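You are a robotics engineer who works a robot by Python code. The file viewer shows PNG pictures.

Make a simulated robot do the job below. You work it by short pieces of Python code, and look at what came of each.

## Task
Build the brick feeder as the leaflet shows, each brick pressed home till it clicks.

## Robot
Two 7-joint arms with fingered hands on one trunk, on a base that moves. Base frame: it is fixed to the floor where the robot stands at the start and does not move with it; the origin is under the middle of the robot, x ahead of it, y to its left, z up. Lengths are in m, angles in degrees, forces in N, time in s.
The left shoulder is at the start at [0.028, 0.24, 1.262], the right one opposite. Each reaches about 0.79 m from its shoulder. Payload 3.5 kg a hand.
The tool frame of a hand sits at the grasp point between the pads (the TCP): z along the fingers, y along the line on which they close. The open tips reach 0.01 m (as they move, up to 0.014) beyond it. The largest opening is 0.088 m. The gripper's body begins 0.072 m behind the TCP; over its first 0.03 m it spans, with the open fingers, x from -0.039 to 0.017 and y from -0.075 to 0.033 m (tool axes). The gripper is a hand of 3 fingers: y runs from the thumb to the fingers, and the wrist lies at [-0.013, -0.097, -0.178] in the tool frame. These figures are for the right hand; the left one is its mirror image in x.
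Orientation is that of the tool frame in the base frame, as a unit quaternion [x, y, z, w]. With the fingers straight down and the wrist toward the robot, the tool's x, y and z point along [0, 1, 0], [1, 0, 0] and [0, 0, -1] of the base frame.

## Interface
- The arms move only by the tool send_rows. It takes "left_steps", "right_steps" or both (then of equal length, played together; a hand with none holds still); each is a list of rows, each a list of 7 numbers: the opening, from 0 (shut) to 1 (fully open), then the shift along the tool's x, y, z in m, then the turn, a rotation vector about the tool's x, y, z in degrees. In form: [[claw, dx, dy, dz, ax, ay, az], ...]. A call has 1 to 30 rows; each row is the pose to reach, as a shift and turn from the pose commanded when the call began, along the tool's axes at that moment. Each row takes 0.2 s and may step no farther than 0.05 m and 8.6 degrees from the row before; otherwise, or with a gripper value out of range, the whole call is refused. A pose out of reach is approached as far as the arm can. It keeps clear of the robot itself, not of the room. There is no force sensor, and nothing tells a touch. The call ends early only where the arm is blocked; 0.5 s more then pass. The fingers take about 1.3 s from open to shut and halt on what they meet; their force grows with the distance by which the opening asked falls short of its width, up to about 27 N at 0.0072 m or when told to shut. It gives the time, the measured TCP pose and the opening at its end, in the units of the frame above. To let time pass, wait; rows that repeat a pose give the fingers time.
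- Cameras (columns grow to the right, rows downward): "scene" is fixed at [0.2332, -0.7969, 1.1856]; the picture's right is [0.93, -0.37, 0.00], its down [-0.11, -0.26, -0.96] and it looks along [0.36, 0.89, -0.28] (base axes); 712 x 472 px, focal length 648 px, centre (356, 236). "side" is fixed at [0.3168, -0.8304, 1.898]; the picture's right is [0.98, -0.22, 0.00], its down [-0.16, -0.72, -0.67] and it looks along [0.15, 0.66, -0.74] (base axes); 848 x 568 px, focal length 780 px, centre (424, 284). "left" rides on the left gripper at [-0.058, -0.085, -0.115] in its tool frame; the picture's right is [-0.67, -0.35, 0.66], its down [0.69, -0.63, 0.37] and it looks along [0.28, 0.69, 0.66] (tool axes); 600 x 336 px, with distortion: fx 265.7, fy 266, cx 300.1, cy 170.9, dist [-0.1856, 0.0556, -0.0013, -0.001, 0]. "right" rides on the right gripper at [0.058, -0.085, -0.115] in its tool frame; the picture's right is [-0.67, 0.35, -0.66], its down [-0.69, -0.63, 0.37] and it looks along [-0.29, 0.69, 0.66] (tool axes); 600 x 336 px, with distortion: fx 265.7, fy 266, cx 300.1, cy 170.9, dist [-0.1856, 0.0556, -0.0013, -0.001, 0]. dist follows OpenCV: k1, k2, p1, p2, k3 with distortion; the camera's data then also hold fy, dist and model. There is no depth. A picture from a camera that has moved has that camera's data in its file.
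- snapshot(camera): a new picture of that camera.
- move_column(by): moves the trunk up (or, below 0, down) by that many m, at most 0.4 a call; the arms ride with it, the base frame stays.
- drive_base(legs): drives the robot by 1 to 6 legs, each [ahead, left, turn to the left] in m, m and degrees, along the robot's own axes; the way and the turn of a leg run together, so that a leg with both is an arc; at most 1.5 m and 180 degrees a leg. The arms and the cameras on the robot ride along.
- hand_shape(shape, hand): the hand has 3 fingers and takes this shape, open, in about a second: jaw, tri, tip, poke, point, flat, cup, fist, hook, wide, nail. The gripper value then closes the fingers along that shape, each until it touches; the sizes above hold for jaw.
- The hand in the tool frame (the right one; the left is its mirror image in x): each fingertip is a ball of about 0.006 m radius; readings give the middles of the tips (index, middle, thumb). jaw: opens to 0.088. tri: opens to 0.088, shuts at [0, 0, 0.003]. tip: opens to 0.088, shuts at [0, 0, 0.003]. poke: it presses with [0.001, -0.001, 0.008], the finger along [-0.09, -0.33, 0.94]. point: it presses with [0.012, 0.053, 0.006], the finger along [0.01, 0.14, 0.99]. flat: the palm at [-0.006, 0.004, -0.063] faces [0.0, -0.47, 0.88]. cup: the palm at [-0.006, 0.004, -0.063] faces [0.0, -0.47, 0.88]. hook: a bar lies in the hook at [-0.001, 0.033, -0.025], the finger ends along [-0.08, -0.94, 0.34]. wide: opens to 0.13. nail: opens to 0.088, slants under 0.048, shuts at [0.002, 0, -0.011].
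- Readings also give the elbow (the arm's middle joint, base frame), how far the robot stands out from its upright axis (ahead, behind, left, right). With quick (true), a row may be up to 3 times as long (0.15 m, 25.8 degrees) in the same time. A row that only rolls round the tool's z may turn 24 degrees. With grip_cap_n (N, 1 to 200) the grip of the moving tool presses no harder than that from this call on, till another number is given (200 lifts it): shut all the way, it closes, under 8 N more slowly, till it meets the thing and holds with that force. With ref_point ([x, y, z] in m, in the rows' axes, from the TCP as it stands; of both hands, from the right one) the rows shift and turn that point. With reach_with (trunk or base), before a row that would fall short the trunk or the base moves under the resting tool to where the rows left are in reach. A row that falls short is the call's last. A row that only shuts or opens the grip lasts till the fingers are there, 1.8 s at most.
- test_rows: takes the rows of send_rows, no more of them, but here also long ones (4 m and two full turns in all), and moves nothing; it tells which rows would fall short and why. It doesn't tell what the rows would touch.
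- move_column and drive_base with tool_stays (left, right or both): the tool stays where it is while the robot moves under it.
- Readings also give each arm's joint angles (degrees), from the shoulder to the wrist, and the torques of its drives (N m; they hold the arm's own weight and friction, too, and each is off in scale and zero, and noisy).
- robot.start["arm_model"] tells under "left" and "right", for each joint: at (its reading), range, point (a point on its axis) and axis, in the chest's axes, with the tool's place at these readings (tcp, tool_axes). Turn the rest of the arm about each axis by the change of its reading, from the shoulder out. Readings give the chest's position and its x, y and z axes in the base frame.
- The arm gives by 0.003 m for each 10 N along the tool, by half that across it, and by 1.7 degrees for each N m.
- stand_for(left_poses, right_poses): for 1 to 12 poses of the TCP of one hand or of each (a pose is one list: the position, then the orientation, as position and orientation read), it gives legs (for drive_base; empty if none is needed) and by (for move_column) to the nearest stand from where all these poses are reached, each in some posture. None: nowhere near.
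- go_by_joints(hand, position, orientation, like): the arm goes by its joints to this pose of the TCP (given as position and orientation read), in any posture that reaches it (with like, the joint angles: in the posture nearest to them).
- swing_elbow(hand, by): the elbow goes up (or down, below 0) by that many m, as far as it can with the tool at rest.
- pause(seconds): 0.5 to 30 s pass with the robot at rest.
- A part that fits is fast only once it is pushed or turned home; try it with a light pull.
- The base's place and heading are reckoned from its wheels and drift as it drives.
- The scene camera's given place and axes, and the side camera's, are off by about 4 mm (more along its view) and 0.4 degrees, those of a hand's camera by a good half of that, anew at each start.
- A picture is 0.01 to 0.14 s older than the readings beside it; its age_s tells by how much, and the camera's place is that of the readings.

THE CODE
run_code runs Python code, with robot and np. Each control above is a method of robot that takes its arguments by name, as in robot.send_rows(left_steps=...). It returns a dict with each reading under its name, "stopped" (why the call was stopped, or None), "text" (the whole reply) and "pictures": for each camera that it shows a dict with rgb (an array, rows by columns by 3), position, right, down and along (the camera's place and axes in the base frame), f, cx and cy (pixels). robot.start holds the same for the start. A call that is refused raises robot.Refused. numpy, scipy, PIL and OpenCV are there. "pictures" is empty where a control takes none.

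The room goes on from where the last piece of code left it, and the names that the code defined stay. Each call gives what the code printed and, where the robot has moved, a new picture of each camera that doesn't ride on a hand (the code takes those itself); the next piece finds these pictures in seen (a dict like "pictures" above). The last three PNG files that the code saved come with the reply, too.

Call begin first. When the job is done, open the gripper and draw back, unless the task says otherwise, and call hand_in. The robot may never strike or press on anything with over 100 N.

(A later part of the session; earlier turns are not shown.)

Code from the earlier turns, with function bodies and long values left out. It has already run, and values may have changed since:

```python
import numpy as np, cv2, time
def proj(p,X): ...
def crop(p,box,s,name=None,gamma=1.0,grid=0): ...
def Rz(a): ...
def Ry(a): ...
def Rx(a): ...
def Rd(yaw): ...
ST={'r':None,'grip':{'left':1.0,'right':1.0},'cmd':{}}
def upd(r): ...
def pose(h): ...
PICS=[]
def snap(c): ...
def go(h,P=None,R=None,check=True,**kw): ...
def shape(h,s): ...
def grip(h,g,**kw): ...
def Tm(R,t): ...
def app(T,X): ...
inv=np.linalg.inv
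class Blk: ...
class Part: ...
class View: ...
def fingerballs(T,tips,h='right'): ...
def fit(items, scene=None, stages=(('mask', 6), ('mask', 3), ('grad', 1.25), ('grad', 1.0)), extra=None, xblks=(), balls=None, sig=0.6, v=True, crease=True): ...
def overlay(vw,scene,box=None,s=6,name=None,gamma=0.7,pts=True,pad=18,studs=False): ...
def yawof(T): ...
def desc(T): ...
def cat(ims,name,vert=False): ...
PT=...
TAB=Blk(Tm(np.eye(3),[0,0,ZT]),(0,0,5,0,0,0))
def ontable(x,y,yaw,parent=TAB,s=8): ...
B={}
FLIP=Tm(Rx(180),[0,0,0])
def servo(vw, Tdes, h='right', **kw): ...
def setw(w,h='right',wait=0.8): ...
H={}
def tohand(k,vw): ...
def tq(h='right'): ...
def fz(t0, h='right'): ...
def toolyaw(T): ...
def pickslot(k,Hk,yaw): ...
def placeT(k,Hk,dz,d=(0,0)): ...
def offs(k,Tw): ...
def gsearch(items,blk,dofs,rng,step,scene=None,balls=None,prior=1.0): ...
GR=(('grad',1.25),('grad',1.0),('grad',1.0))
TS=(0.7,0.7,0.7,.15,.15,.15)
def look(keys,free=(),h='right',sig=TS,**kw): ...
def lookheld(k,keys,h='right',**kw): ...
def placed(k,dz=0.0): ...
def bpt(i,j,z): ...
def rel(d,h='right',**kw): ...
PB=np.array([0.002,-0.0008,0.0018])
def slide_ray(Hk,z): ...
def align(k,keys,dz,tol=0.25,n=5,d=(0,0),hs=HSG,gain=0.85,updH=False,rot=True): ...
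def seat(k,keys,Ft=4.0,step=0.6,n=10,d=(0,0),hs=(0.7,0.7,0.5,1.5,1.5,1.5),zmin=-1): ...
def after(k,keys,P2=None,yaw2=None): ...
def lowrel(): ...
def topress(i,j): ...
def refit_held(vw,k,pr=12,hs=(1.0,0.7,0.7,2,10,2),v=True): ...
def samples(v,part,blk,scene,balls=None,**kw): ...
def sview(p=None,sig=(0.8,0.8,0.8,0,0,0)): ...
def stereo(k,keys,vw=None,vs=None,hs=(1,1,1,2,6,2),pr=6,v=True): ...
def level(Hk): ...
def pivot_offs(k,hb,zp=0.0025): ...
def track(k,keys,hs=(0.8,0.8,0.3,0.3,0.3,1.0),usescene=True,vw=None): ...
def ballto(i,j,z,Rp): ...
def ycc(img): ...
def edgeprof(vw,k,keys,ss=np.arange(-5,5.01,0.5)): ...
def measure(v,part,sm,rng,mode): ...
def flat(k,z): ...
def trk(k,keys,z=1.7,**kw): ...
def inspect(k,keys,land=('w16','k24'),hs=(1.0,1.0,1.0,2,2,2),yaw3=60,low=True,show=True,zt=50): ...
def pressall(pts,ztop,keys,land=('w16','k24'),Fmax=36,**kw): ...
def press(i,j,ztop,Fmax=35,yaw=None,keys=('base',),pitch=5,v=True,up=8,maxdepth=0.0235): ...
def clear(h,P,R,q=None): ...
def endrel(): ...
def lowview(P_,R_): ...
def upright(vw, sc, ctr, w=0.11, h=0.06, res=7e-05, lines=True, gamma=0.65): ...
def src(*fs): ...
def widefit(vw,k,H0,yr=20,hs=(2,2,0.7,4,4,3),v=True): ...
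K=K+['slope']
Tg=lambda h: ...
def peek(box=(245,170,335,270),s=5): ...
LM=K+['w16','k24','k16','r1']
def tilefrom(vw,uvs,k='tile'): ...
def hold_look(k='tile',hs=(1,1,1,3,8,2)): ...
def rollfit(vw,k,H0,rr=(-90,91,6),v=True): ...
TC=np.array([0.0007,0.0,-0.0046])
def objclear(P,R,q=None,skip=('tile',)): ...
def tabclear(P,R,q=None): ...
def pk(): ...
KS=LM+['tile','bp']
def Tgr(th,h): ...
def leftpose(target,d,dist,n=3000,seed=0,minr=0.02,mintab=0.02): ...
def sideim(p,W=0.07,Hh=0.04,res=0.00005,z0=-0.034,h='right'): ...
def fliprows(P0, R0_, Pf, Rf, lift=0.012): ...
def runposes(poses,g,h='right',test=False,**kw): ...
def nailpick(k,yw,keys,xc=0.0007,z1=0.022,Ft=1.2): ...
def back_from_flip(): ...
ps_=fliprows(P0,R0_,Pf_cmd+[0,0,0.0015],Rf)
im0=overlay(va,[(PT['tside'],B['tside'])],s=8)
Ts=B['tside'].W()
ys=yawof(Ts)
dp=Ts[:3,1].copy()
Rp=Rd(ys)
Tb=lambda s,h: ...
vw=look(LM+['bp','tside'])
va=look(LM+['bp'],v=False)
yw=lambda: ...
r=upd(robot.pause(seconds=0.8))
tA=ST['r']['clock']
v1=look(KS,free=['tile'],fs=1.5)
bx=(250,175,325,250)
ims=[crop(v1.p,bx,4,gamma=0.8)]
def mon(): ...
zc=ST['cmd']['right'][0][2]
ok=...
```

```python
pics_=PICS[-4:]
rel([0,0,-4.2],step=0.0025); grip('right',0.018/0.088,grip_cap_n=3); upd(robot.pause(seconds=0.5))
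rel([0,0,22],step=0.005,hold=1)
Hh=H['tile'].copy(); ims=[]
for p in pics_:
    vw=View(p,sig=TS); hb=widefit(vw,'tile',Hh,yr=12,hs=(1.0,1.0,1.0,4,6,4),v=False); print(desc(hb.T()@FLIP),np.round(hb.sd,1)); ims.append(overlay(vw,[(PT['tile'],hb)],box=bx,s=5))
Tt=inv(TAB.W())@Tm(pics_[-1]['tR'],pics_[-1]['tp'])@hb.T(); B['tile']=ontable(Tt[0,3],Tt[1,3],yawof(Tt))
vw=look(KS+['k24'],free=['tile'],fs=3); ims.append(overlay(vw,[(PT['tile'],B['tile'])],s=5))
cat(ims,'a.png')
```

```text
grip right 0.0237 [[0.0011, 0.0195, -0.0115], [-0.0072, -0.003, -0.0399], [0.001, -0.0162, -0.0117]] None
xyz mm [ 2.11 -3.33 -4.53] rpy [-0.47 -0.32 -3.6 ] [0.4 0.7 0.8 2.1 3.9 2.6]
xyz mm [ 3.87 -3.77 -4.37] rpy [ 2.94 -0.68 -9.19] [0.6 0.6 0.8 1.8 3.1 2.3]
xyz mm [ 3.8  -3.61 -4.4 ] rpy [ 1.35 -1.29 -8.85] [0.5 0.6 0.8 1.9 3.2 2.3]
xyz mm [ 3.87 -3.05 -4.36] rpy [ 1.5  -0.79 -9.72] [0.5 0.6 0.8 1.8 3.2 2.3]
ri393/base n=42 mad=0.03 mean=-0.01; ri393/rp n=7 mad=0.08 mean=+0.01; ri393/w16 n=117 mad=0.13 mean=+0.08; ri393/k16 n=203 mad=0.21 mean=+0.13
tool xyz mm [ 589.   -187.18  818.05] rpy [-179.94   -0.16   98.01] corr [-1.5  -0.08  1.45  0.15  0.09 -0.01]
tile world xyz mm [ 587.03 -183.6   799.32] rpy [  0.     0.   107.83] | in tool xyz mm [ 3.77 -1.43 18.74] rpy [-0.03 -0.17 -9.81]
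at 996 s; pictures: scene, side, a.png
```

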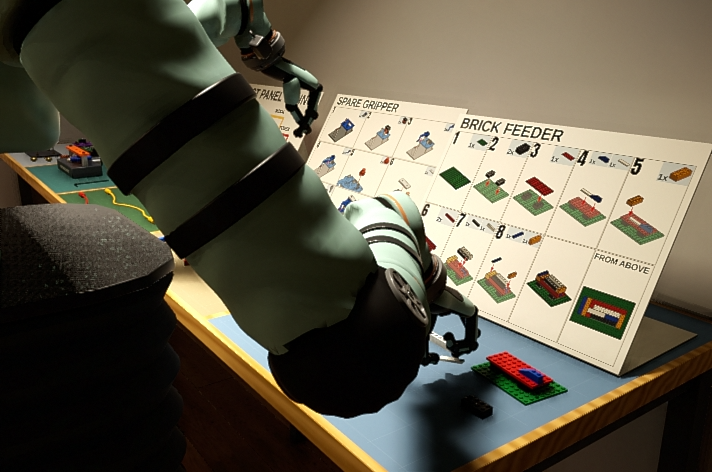

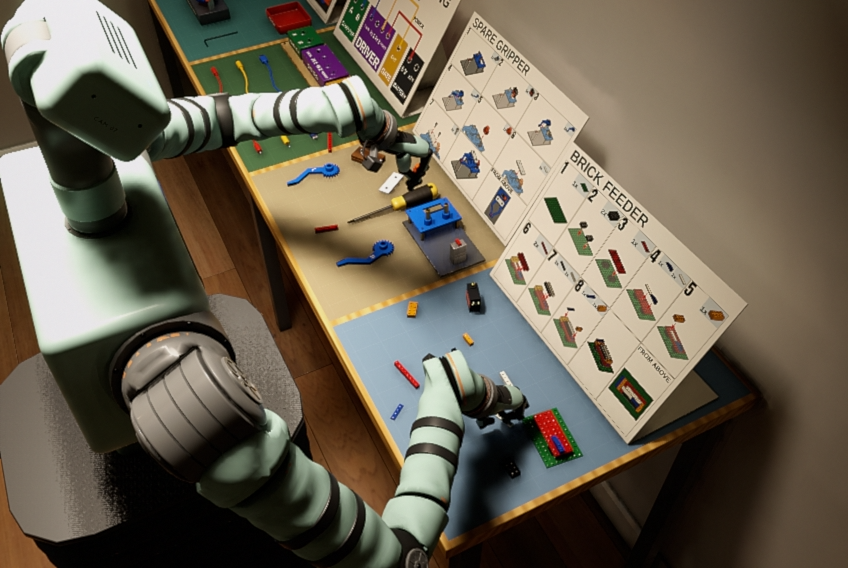

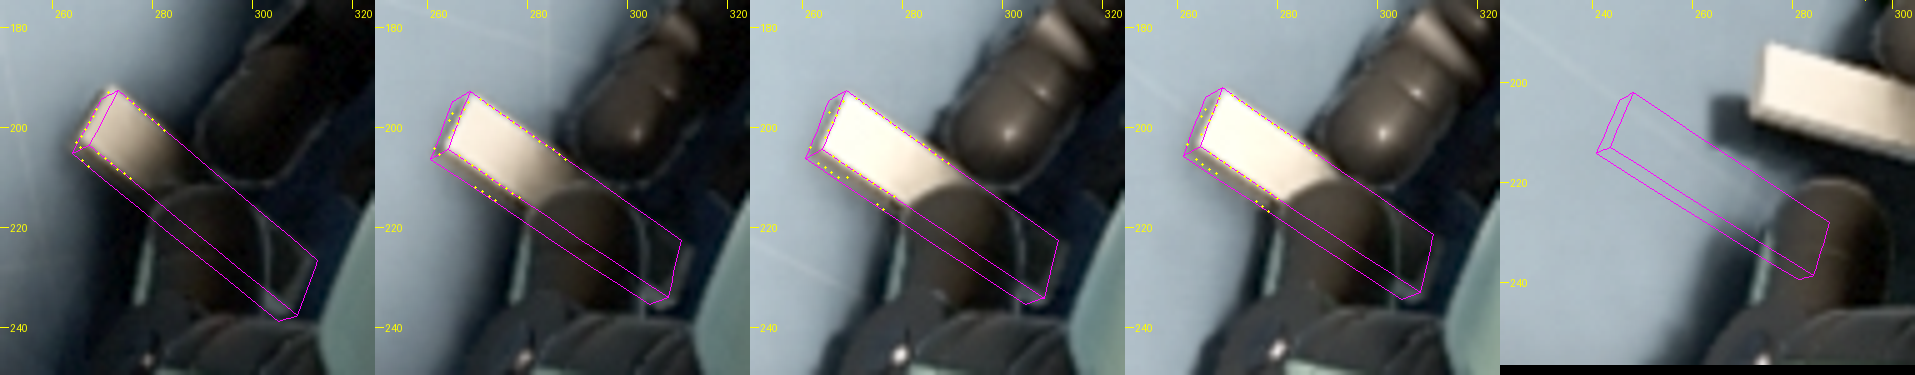

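```python
p=snap('right'); vs=sview(); print(ST['r']['right_grip_width'],ST['r']['right_fingertips'])
u=proj(vs.pic(),pose('right')[0])[0].astype(int)
cat([crop(p,(245,155,345,255),8,gamma=0.7,grid=20),crop(vs.p,(u[0]-32,u[1]-35,u[0]+38,u[1]+30),12,gamma=0.55,grid=10)],'a.png')
```

```text
0.0192 [[0.002, 0.0158, -0.0113], [-0.0072, -0.003, -0.0399], [0.001, -0.0162, -0.0117]]
at 996 s; pictures: a.png
```

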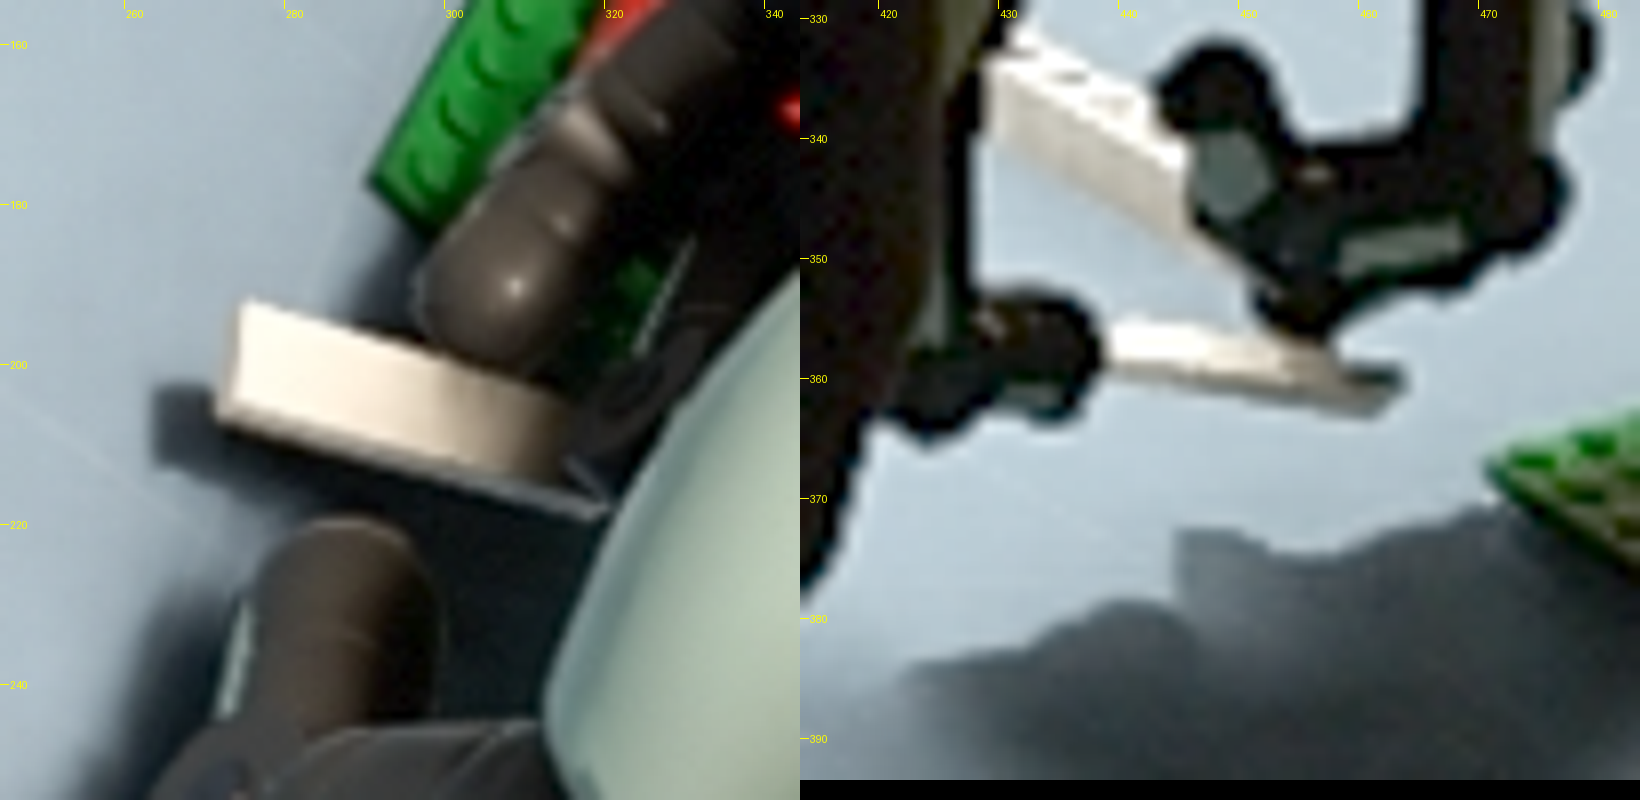

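```python
vw=look(LM,v=False)
H0=Tm(Rz(-30)@Rx(180),[0.001,0.008,-0.003]); print(desc(H0@FLIP))
best=None
for pit in (-12,-6,0,6,12):
  for ro in (-12,0,12):
    Hx=H0@Tm(Ry(pit)@Rx(ro),[0,0,0]); sg=vw.tool.sig.copy()
    for a in (-9,-3,3,9):
        T=Hx.copy(); T[:3,:3]=Rz(a)@Hx[:3,:3]; hb=Blk(T,(4,4,1,4,4,3),parent=vw.tool)
        s=gsearch([(vw,PT['tile'],hb)],hb,[0,1,5],[4,4,3],[.4,.4,1.5],prior=0.1)
        if s is not None and (best is None or s>best[0]): best=(s,pit,ro,a,hb.T())
print(best[:4],desc(best[4]@FLIP))
H['tile']=best[4]
hb=Blk(H['tile'],(2,2,2,6,6,4),parent=vw.tool)
ss=[(vs,PT[j],B[j]) for j in K]; gsearch(ss,vs.loc,[0,2],[2]*2,[.2]*2)
bl=lambda v_:(fingerballs(vw.tool.W(),vw.p['tips']) if v_ is vs else None)
cat([overlay(vw,[(PT['tile'],hb)],box=(255,175,335,240),s=9,pts=False),overlay(vs,[(PT['tile'],hb)],s=13,pts=False)],'b.png')
it=[(vw,PT[j],B[j]) for j in LM]+ss+[(vw,PT['tile'],hb),(vs,PT['tile'],hb)]
fit(it,stages=(('grad',2.5),('grad',1.5))+GR,balls=bl); print(desc(hb.T()@FLIP),np.round(hb.sd,2))
cat([overlay(vw,[(PT['tile'],hb)],box=(255,175,335,240),s=9),overlay(vs,[(PT['tile'],hb)],s=13)],'a.png')
```

```text
xyz mm [ 1.  8. -3.] rpy [ -0.   0. -30.]
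(np.float64(1.3001135305406024), 6, 0, 3) xyz mm [ 0.2  6.8 -3. ] rpy [ -0.   -6.  -25.5]
ri396/base n=42 mad=0.04 mean=-0.01; ri396/rp n=6 mad=0.06 mean=+0.01; ri396/w16 n=114 mad=0.13 mean=+0.07; ri396/k16 n=201 mad=0.20 mean=+0.13; sc395/base n=117 mad=0.06 mean=+0.00; sc395/k1 n=4 mad=0.21 mean=+0.04; sc395/k2 n=4 mad=0.36 mean=-0.04; sc395/rp n=74 mad=0.14 mean=+0.05; sc395/slope n=20 mad=0.24 mean=+0.19; ri396/tile n=61 mad=0.12 mean=+0.08; sc395/tile n=31 mad=0.12 mean=-0.01
xyz mm [-0.42  7.64 -2.52] rpy [  0.27  -8.52 -24.94] [0.32 0.3  0.34 1.92 1.6  1.14]
at 996 s; pictures: b.png, a.png
```

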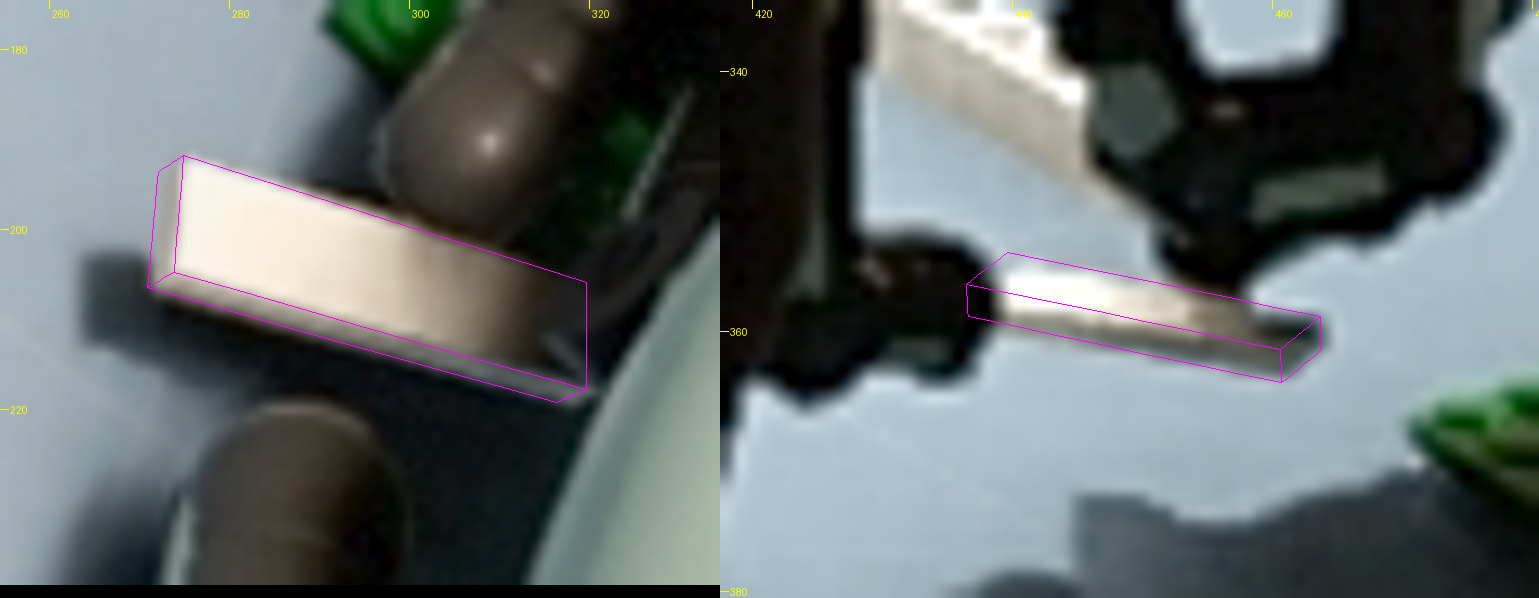

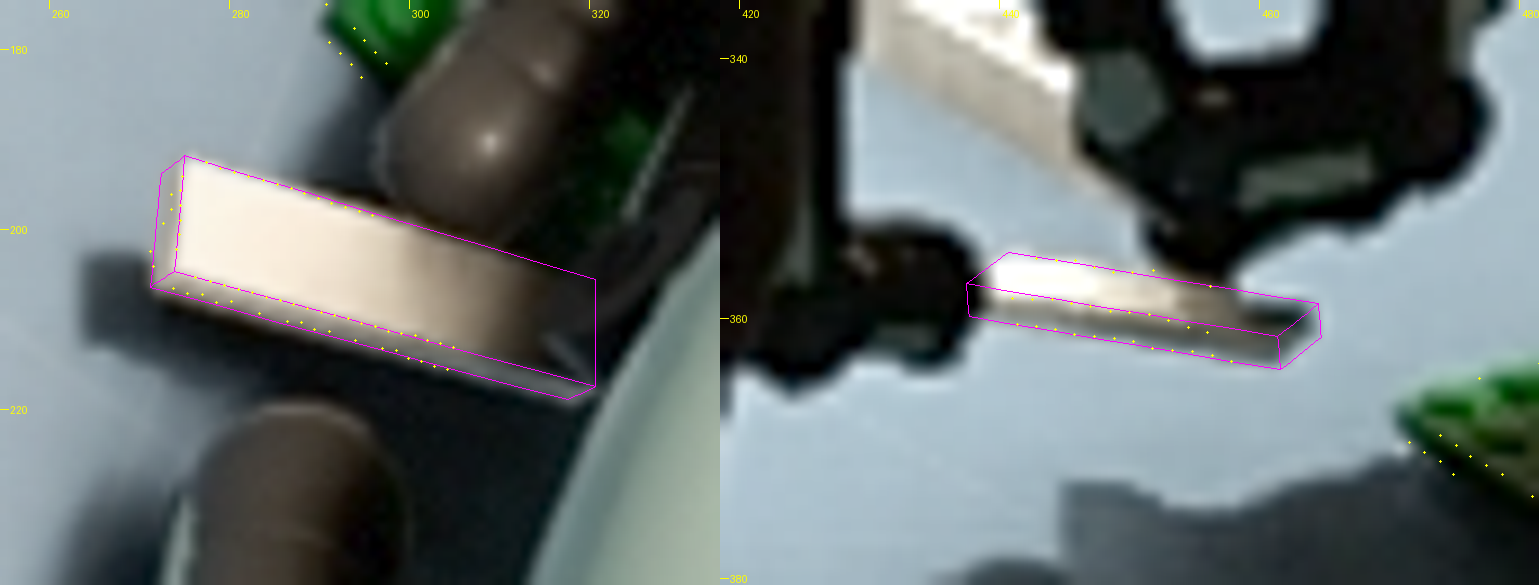

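```python
H['tile']=hb.T()
print(pickslot('tile',H['tile'],-17))
T=placeT('tile',H['tile'],8,d=(-3,0)); print(desc(T),toolyaw(T),ST['cmd']['right'][0])
p0=ST['cmd']['right'][0]
go('right',[p0[0],p0[1],T[2,3]+0.001],step=0.002,v=False)
go('right',T[:3,3]+[0.001,0,0],T[:3,:3],step=0.006,astep=2.5,hold=1,v=False); print(ST['r']['right_elbow'])
vw,vs,hb=stereo('tile',K,pr=8,hs=(1.5,1.5,1.5,4,5,4)); print(offs('tile',hb.W()))
cat([overlay(vw,[(PT['tile'],hb),(PT['slope'],B['slope'])],box=(235,160,335,255),s=8),overlay(vs,[(PT['tile'],hb)],s=13)],'a.png')
```

```text
180
xyz mm [ 654.31 -206.75  821.33] rpy [-176.63   -7.84   73.14] -16.398471104918634 [ 0.59   -0.185   0.8174]
[0.3776, -0.4381, 1.0173]
ri397/base n=162 mad=0.13 mean=-0.02; ri397/k1 n=16 mad=0.23 mean=+0.23; ri397/rp n=70 mad=0.14 mean=-0.10; sc398/base n=47 mad=0.05 mean=+0.02; sc398/k1 n=2 mad=0.25 mean=+0.25; sc398/rp n=27 mad=0.14 mean=+0.09; sc398/slope n=4 mad=0.37 mean=+0.25; ri397/tile n=41 mad=0.09 mean=+0.00; sc398/tile n=22 mad=0.06 mean=-0.06
held xyz mm [-0.69  8.59 -1.67] rpy [ -1.8  -10.16 -25.1 ] [0.33 0.37 0.49 2.15 1.9  1.5 ]
[ 0.1555  1.2521  6.4723  2.0693 -1.6804  0.3773]
at 1000 s; pictures: scene, side, a.png
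```

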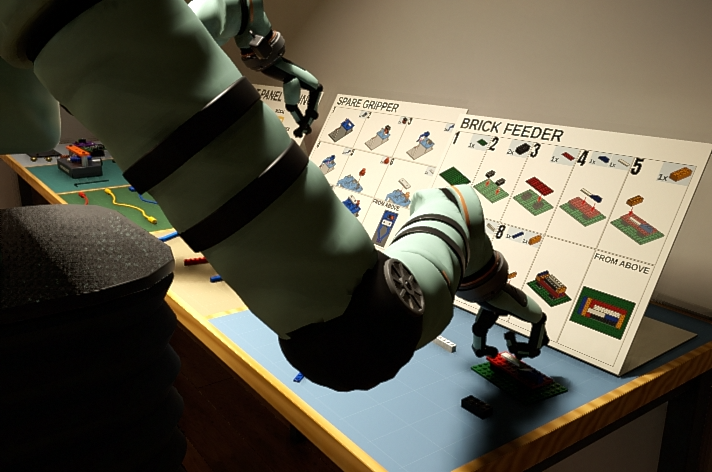

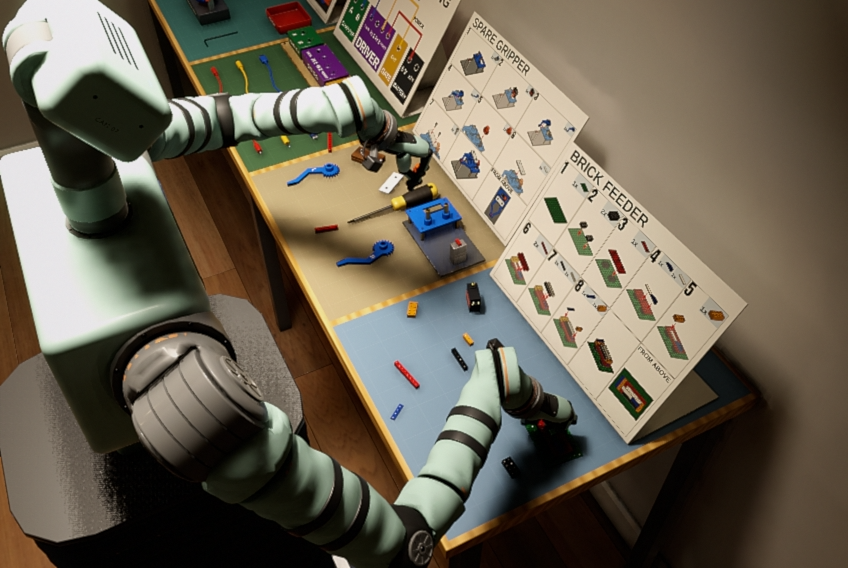

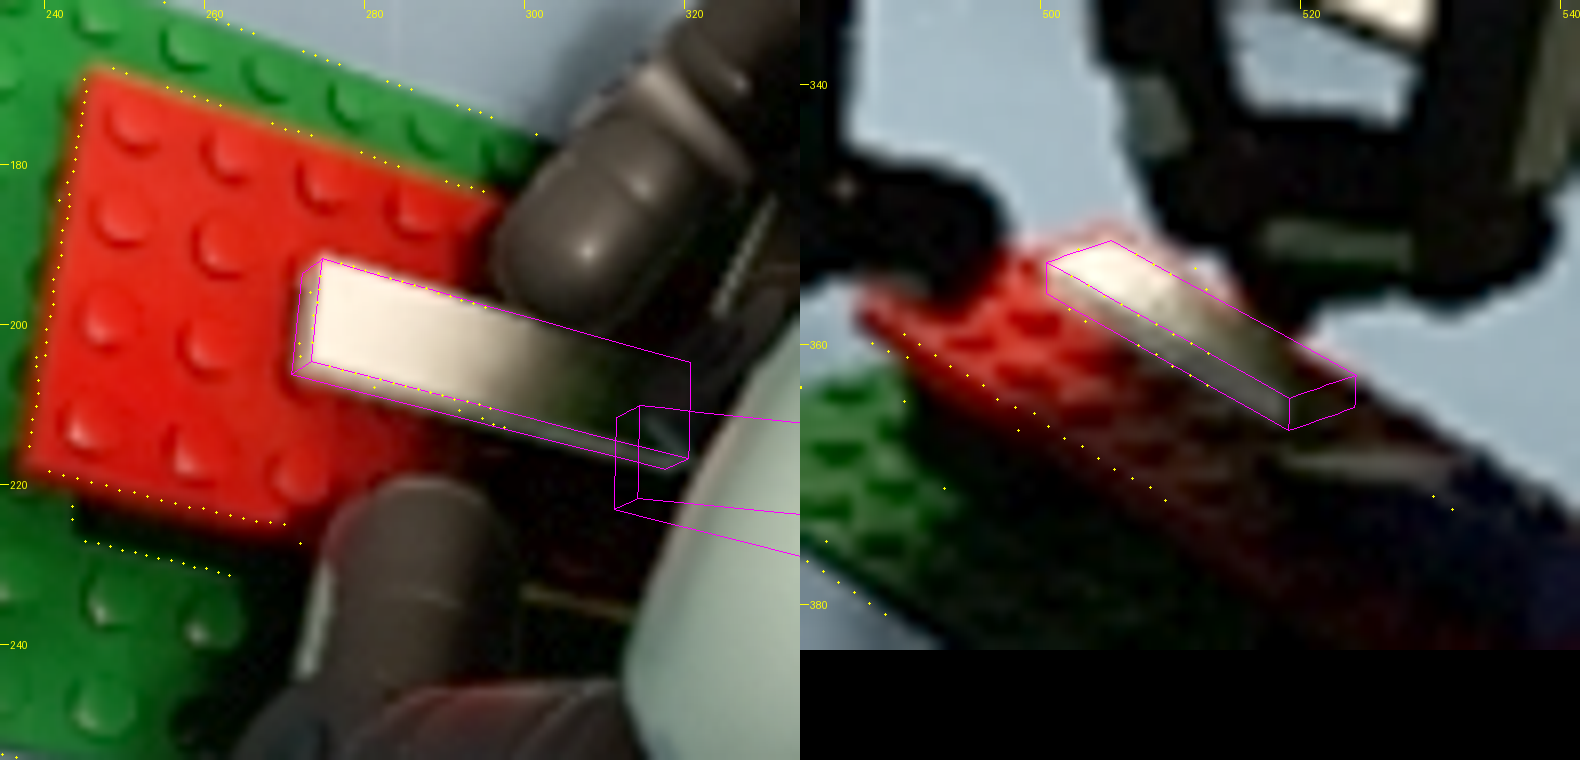

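```python
H['tile']=slide_ray(hb.T(),-0.0020)
vw,hb=align('tile',K,4.0,d=(-0.6,0),hs=(0.5,0.5,0.15,1,1,1.5))
vw,hb=seat('tile',K,Ft=2.5,d=(-0.3,0),hs=(0.8,0.8,0.5,2,2,3),n=9)
vs=sview()
cat([overlay(vw,[(PT['tile'],hb),(PT['slope'],B['slope'])],box=(235,160,335,255),s=8),crop(vs.p,(485,340,545,390),13,gamma=0.5)],'a.png')
```

```text
align [-0.09  1.06  6.91  2.16 -1.74  0.43] hand [ 0.01  0.01  0.   -0.12 -0.01 -0.07]
 align [-0.7  -0.37  4.5   2.09 -1.54 -0.5 ] hand [-0.24  0.1  -0.    0.01  0.09  0.26]
 align [-0.29 -0.78  4.31  2.04 -1.59 -0.43] hand [-0.27  0.12 -0.01  0.05  0.05  0.21]
 align [-0.68  0.12  3.72  2.   -1.44 -0.14] hand [-0.28  0.07 -0.01  0.06  0.09  0.39]
 seat [-1.2  -0.69  3.5   2.22 -2.33  0.07] F 0.2 hand [-0.13 -0.89  0.3  -0.46 -0.5   0.14] 0.0168
 seat [ 0.2   0.64  2.6   1.67 -1.62 -0.43] F -0.3 hand [-0.32 -0.07  0.04  0.26 -0.2   0.73] 0.019
 seat [ 0.33  0.24  2.19  1.58 -1.69 -0.48] F 0.1 hand [-0.32  0.01  0.03  0.33 -0.16  0.78] 0.019
 seat [-0.48  0.25  1.97  1.46 -1.82 -0.48] F -0.2 hand [-0.36  0.03  0.    0.33 -0.3   0.76] 0.019
 seat [-0.51 -0.07  1.17  1.56 -1.41 -1.22] F 0.1 hand [-0.2   0.02  0.01  0.37  0.13  1.5 ] 0.0189
 seat [-0.3  -0.24  0.99  1.58 -1.23 -1.4 ] F 1.0 hand [-0.25  0.2  -0.04  0.4   0.29  1.78] 0.0189
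 seat [-0.23 -0.3   0.87  1.44 -1.42 -1.75] F 2.9 hand [-0.31 -0.22  0.11  0.4   0.11  2.14] 0.0183
at 1007 s; pictures: scene, side, a.png
```

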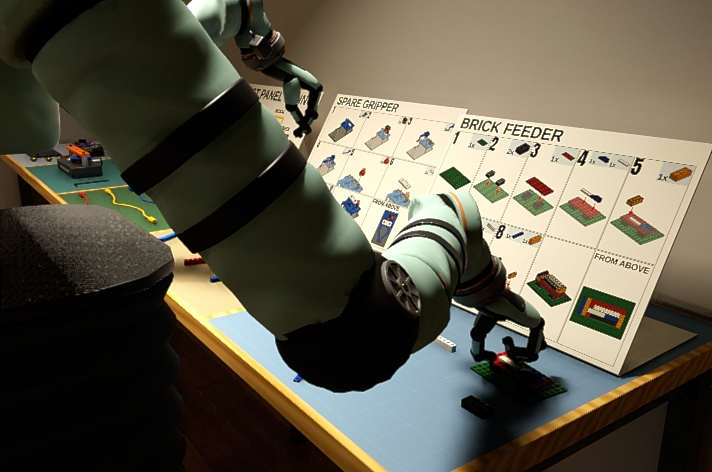

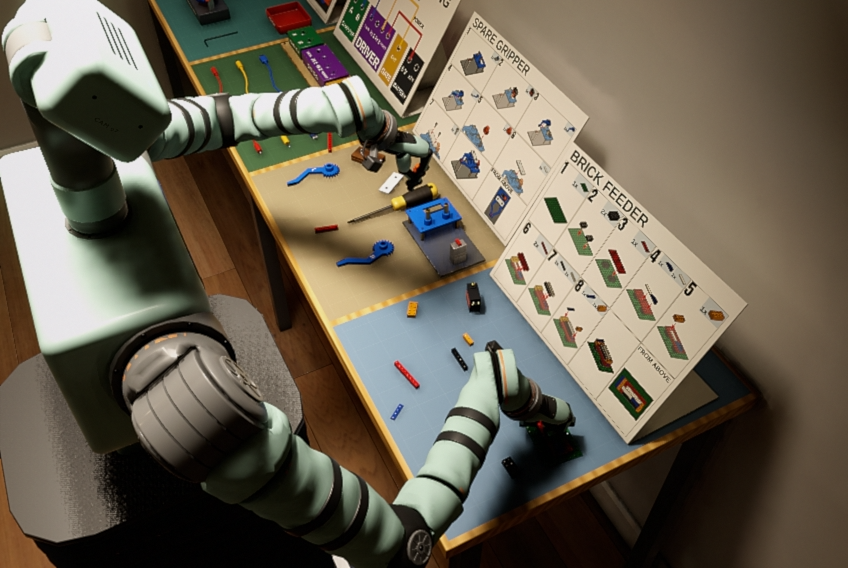

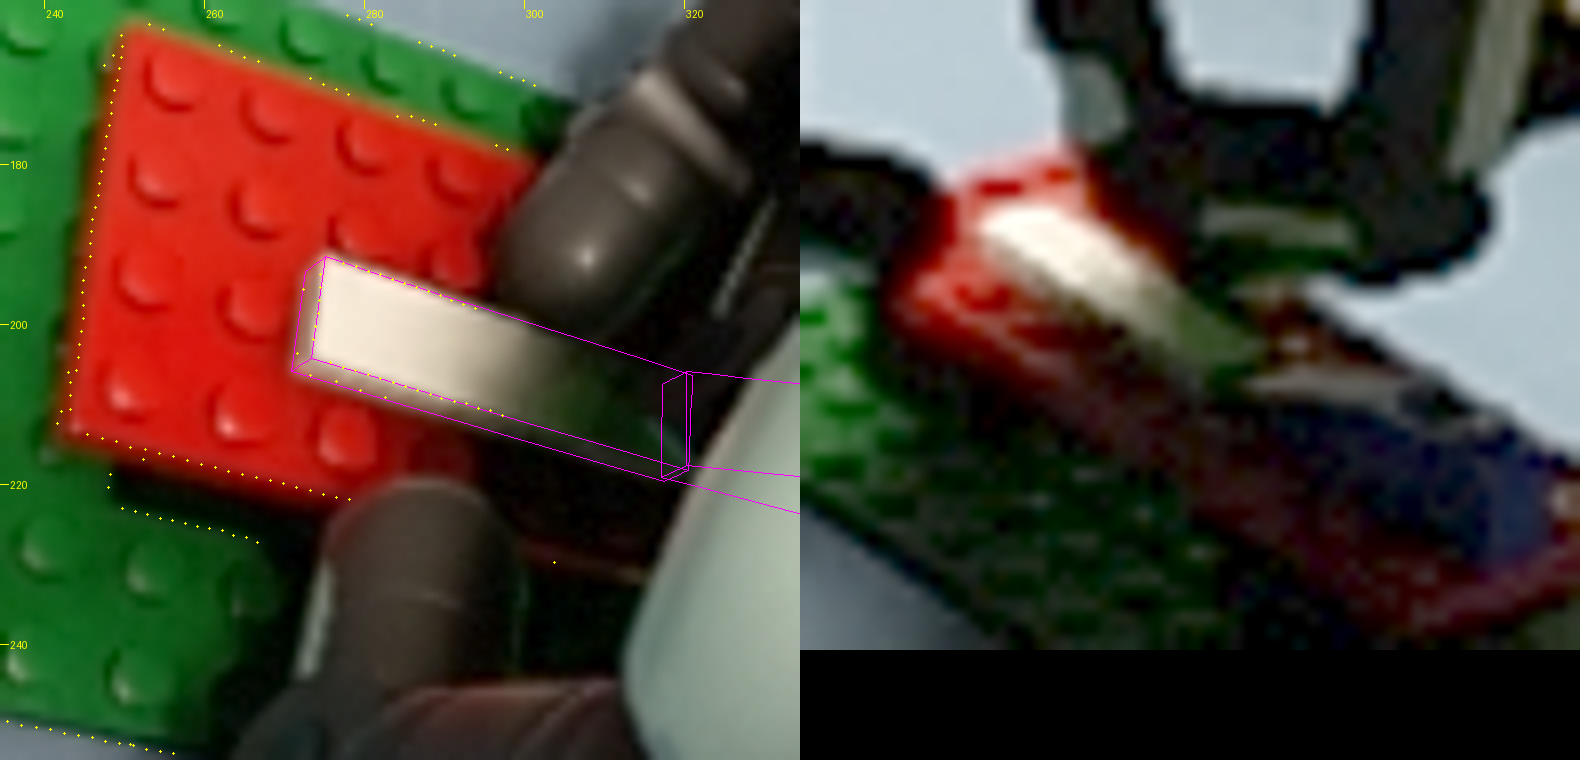

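```python
t0=tq(); rel([0,0,-1.0],step=0.0005,hold=1); print(fz(t0))
vw,hb=lookheld('tile',K,hs=(0.8,0.8,0.5,2,2,3),v=False); print(offs('tile',hb.W()),hb.x)
rel([0,0,1.5],step=0.0005,hold=1)
placed('tile',1.0); ims=[]
ej=B['base'].W()[:3,1]
for i in range(3):
    rel(ej*1.5,step=0.0005,hold=1)
    vw,vs_,o=track('tile',K,hs=(1.5,1.5,0.3,1,1,3),usescene=False); print(np.round(o,2),np.round(vw.tool.x,2),ST['r']['right_fingertips'][0])
    ims.append(overlay(vw,[(PT['tile'],B['tile'])],box=(240,165,330,255),s=6))
cat(ims,'a.png')
```

```text
3.4543845009347334
[ 0.1007 -0.0685  0.2821  1.6647 -1.3965 -1.6906] [-0.377  -0.1596  0.0821  0.2865  0.1361  1.9589]
[-0.02  0.88  1.   -0.45  0.    0.54] [-2.29 -0.45 -0.49  0.08 -0.09 -0.18] [0.002, 0.0159, -0.0099]
[-0.07  0.92  0.98 -0.94  0.05  1.6 ] [-2.53 -1.39  1.05  0.07 -0.13 -0.08] [0.0018, 0.0162, -0.0108]
[ 0.07  0.67  0.94 -1.33  0.1   0.89] [-2.2  -1.29  0.25  0.04 -0.12 -0.08] [0.0024, 0.0142, -0.0115]
at 1012 s; pictures: scene, side, a.png
```

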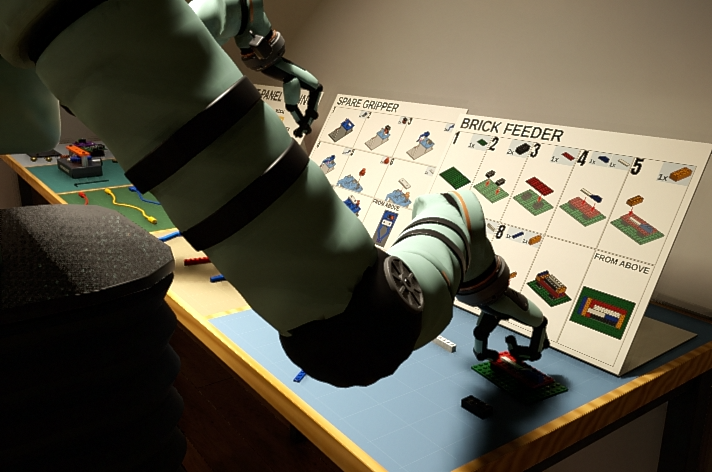

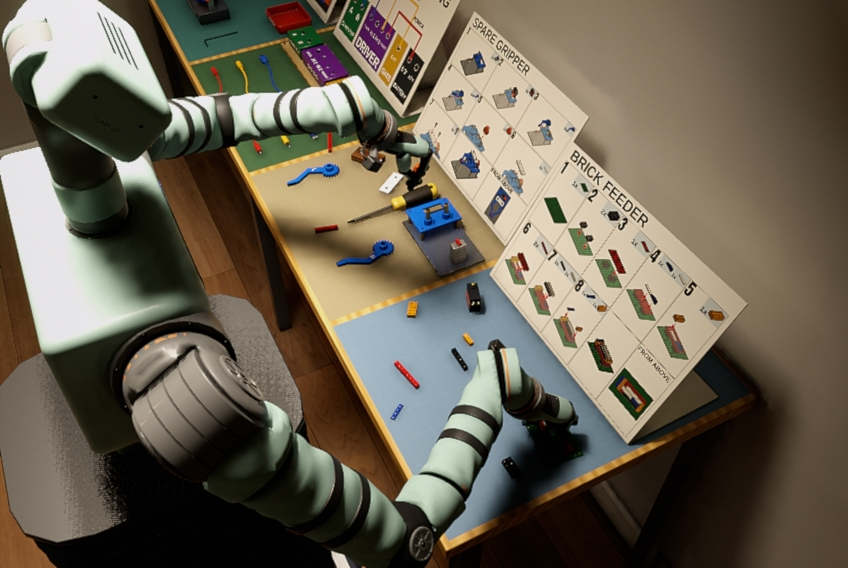

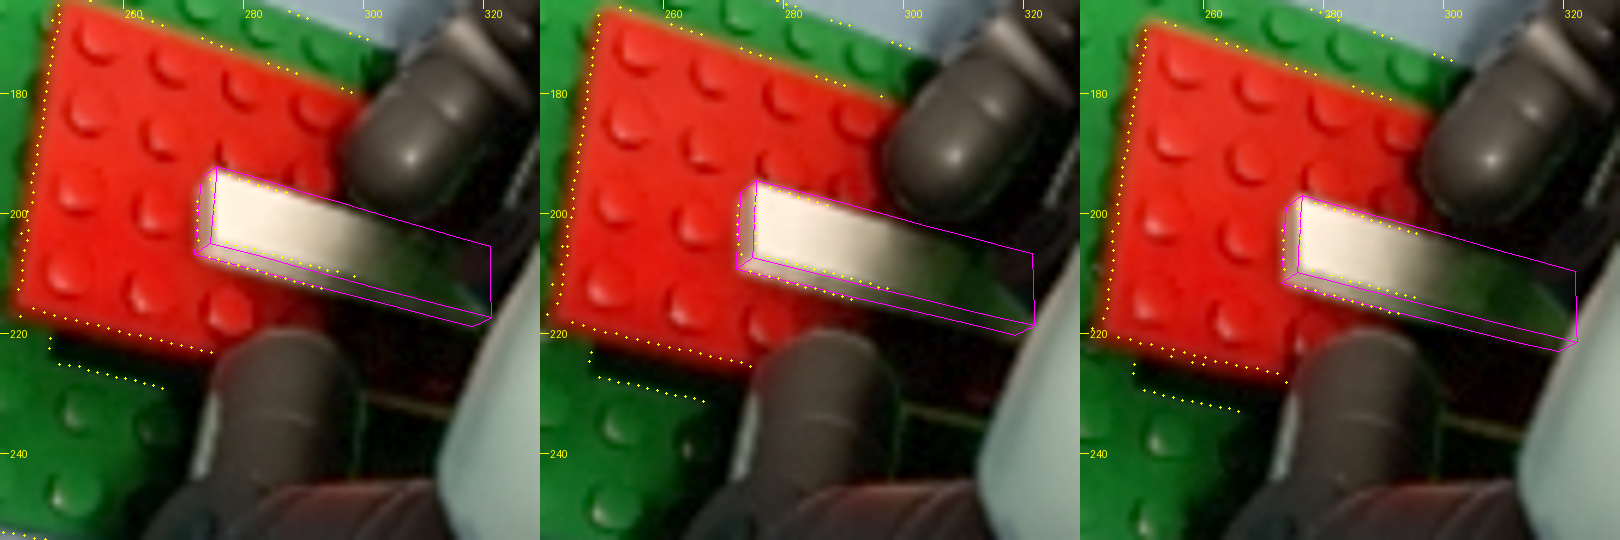

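```python
ims=[]
for d in (ej*1.5+[0,0,0.7],np.array([0,0,2.0]),np.array([0,0,5.0])):
    rel(d,step=0.001,hold=1)
    vw,vs_,o=track('tile',K,hs=(1.5,1.5,0.3,1,1,3),usescene=False); print(np.round(o,2),np.round(vw.tool.x,2),ST['r']['right_fingertips'][0])
    ims.append(overlay(vw,[(PT['tile'],B['tile'])],box=(235,165,330,260),s=6))
cat(ims,'b.png')
if np.abs(o[:2]).max()<2:
    placed('tile',1.3); b=inspect('tile',K)
```

```text
[-0.08  0.68  0.89 -1.78  0.09  0.8 ] [-2.96 -0.87 -0.39  0.03 -0.13 -0.09] [0.0024, 0.0142, -0.0115]
[ 0.2   0.67  0.85 -2.26 -0.03  0.54] [-2.72 -1.51 -1.12  0.03 -0.09 -0.06] [0.0024, 0.0142, -0.0115]
[ 0.09  0.23  0.79 -2.59  0.04 -1.31] [-1.98 -1.39 -0.    0.02 -0.08 -0.03] [0.0024, 0.0142, -0.0115]
tile offs [ 0.    0.06  1.67 -3.65 -0.02 -0.34] sd [0.14 0.08 0.06 0.71 0.32 0.45]
base xyz mm [ 666.57 -219.39  799.32] rpy [  0.     0.   -81.56]
at 1025 s; pictures: scene, side, b.png, a.png
```

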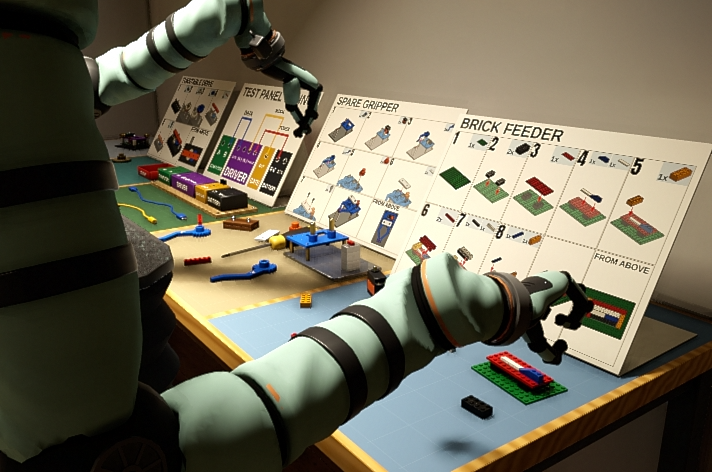

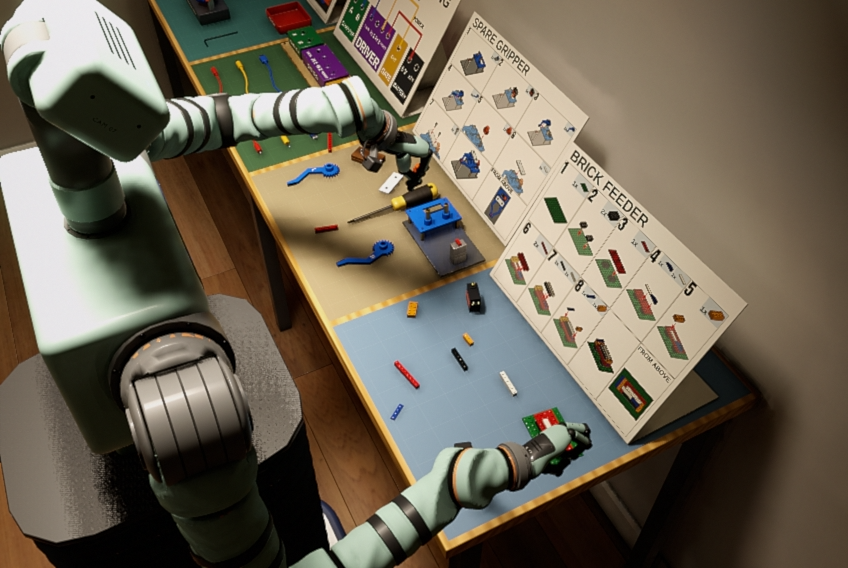

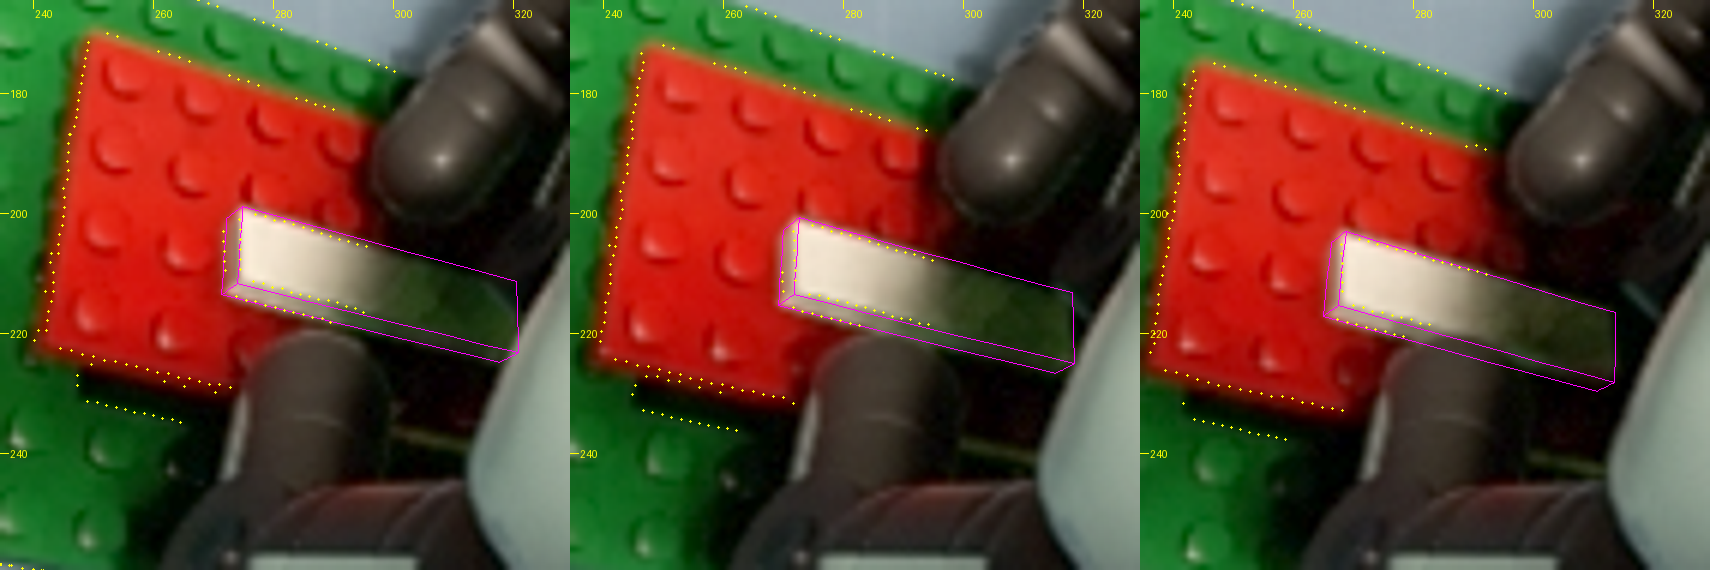

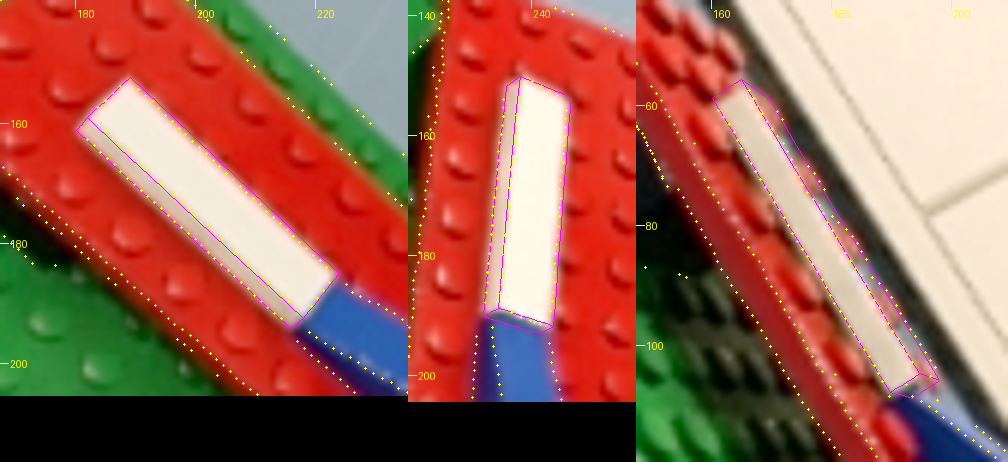

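```python
go('right',[0.64,-0.24,0.90],Rd(8),v=False)
topress(4.5,3); yb=yawof(B['base'].W())+90
go('right',bpt(4.5,3,75),Rd(yb+90),v=False)
placed('tile',1.4)
press(4.5,3,16+3.2+1.4,Fmax=30,yaw=yb+90,keys=K)
vl=press.loaded
go('right',bpt(4.5,3,75),v=False)
go('right',bpt(6,3,75),Rd(yb),v=False,hold=1)
placed('tile',0.2)
vw=look(K+['w16','k24'],free=['base'],fs=4,scene=[(PT['tile'],B['tile'])])
b=inspect('tile',K)
vlow=inspect.views[2]; placed('tile',0)
sc=[(PT[j],B[j]) for j in K+['tile']]
cat([upright(vlow,sc,bpt(6,3,16),w=0.09,h=0.03,res=0.00006),upright(vlow,sc,bpt(6,3,16),w=0.09,h=0.03,res=0.00006,lines=False)],'b.png',vert=True)
crop(vl.p,(200,130,340,290),4,'c.png',gamma=0.7)
```

```text
press 4.5 3 [(4.0, 2.5, 828.9), (8.0, 7.8, 827.2), (12.0, 13.9, 826.9), (16.0, 24.5, 827.0), (18.9, 29.1, 827.5)] [-3.3 -2.6 32.8] [0.0022, -0.0016, 0.002]
ri424/base n=168 mad=0.07 mean=+0.00; ri424/k1 n=15 mad=0.25 mean=+0.24; ri424/k2 n=12 mad=0.13 mean=+0.13; ri424/rp n=122 mad=0.18 mean=-0.15; ri424/slope n=43 mad=0.27 mean=-0.01; ri424/w16 n=123 mad=0.06 mean=-0.01
tool xyz mm [ 661.49 -225.4   874.93] rpy [-179.82   -0.46   98.43] corr [-1.31  0.2  -0.77  0.12  0.06  0.08]
base world xyz mm [ 667.94 -220.21  799.32] rpy [  0.     0.   -81.56] | in tool xyz mm [ 3.58  7.38 75.62] rpy [  0.18   0.46 180.  ]
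tile offs [-0.04 -0.03  0.25  1.21 -0.09 -0.09] sd [0.11 0.08 0.06 0.59 0.33 0.4 ]
base xyz mm [ 667.92 -220.22  799.32] rpy [  0.     0.   -81.54]
at 1069 s; pictures: scene, side, a.png, b.png, c.png
```

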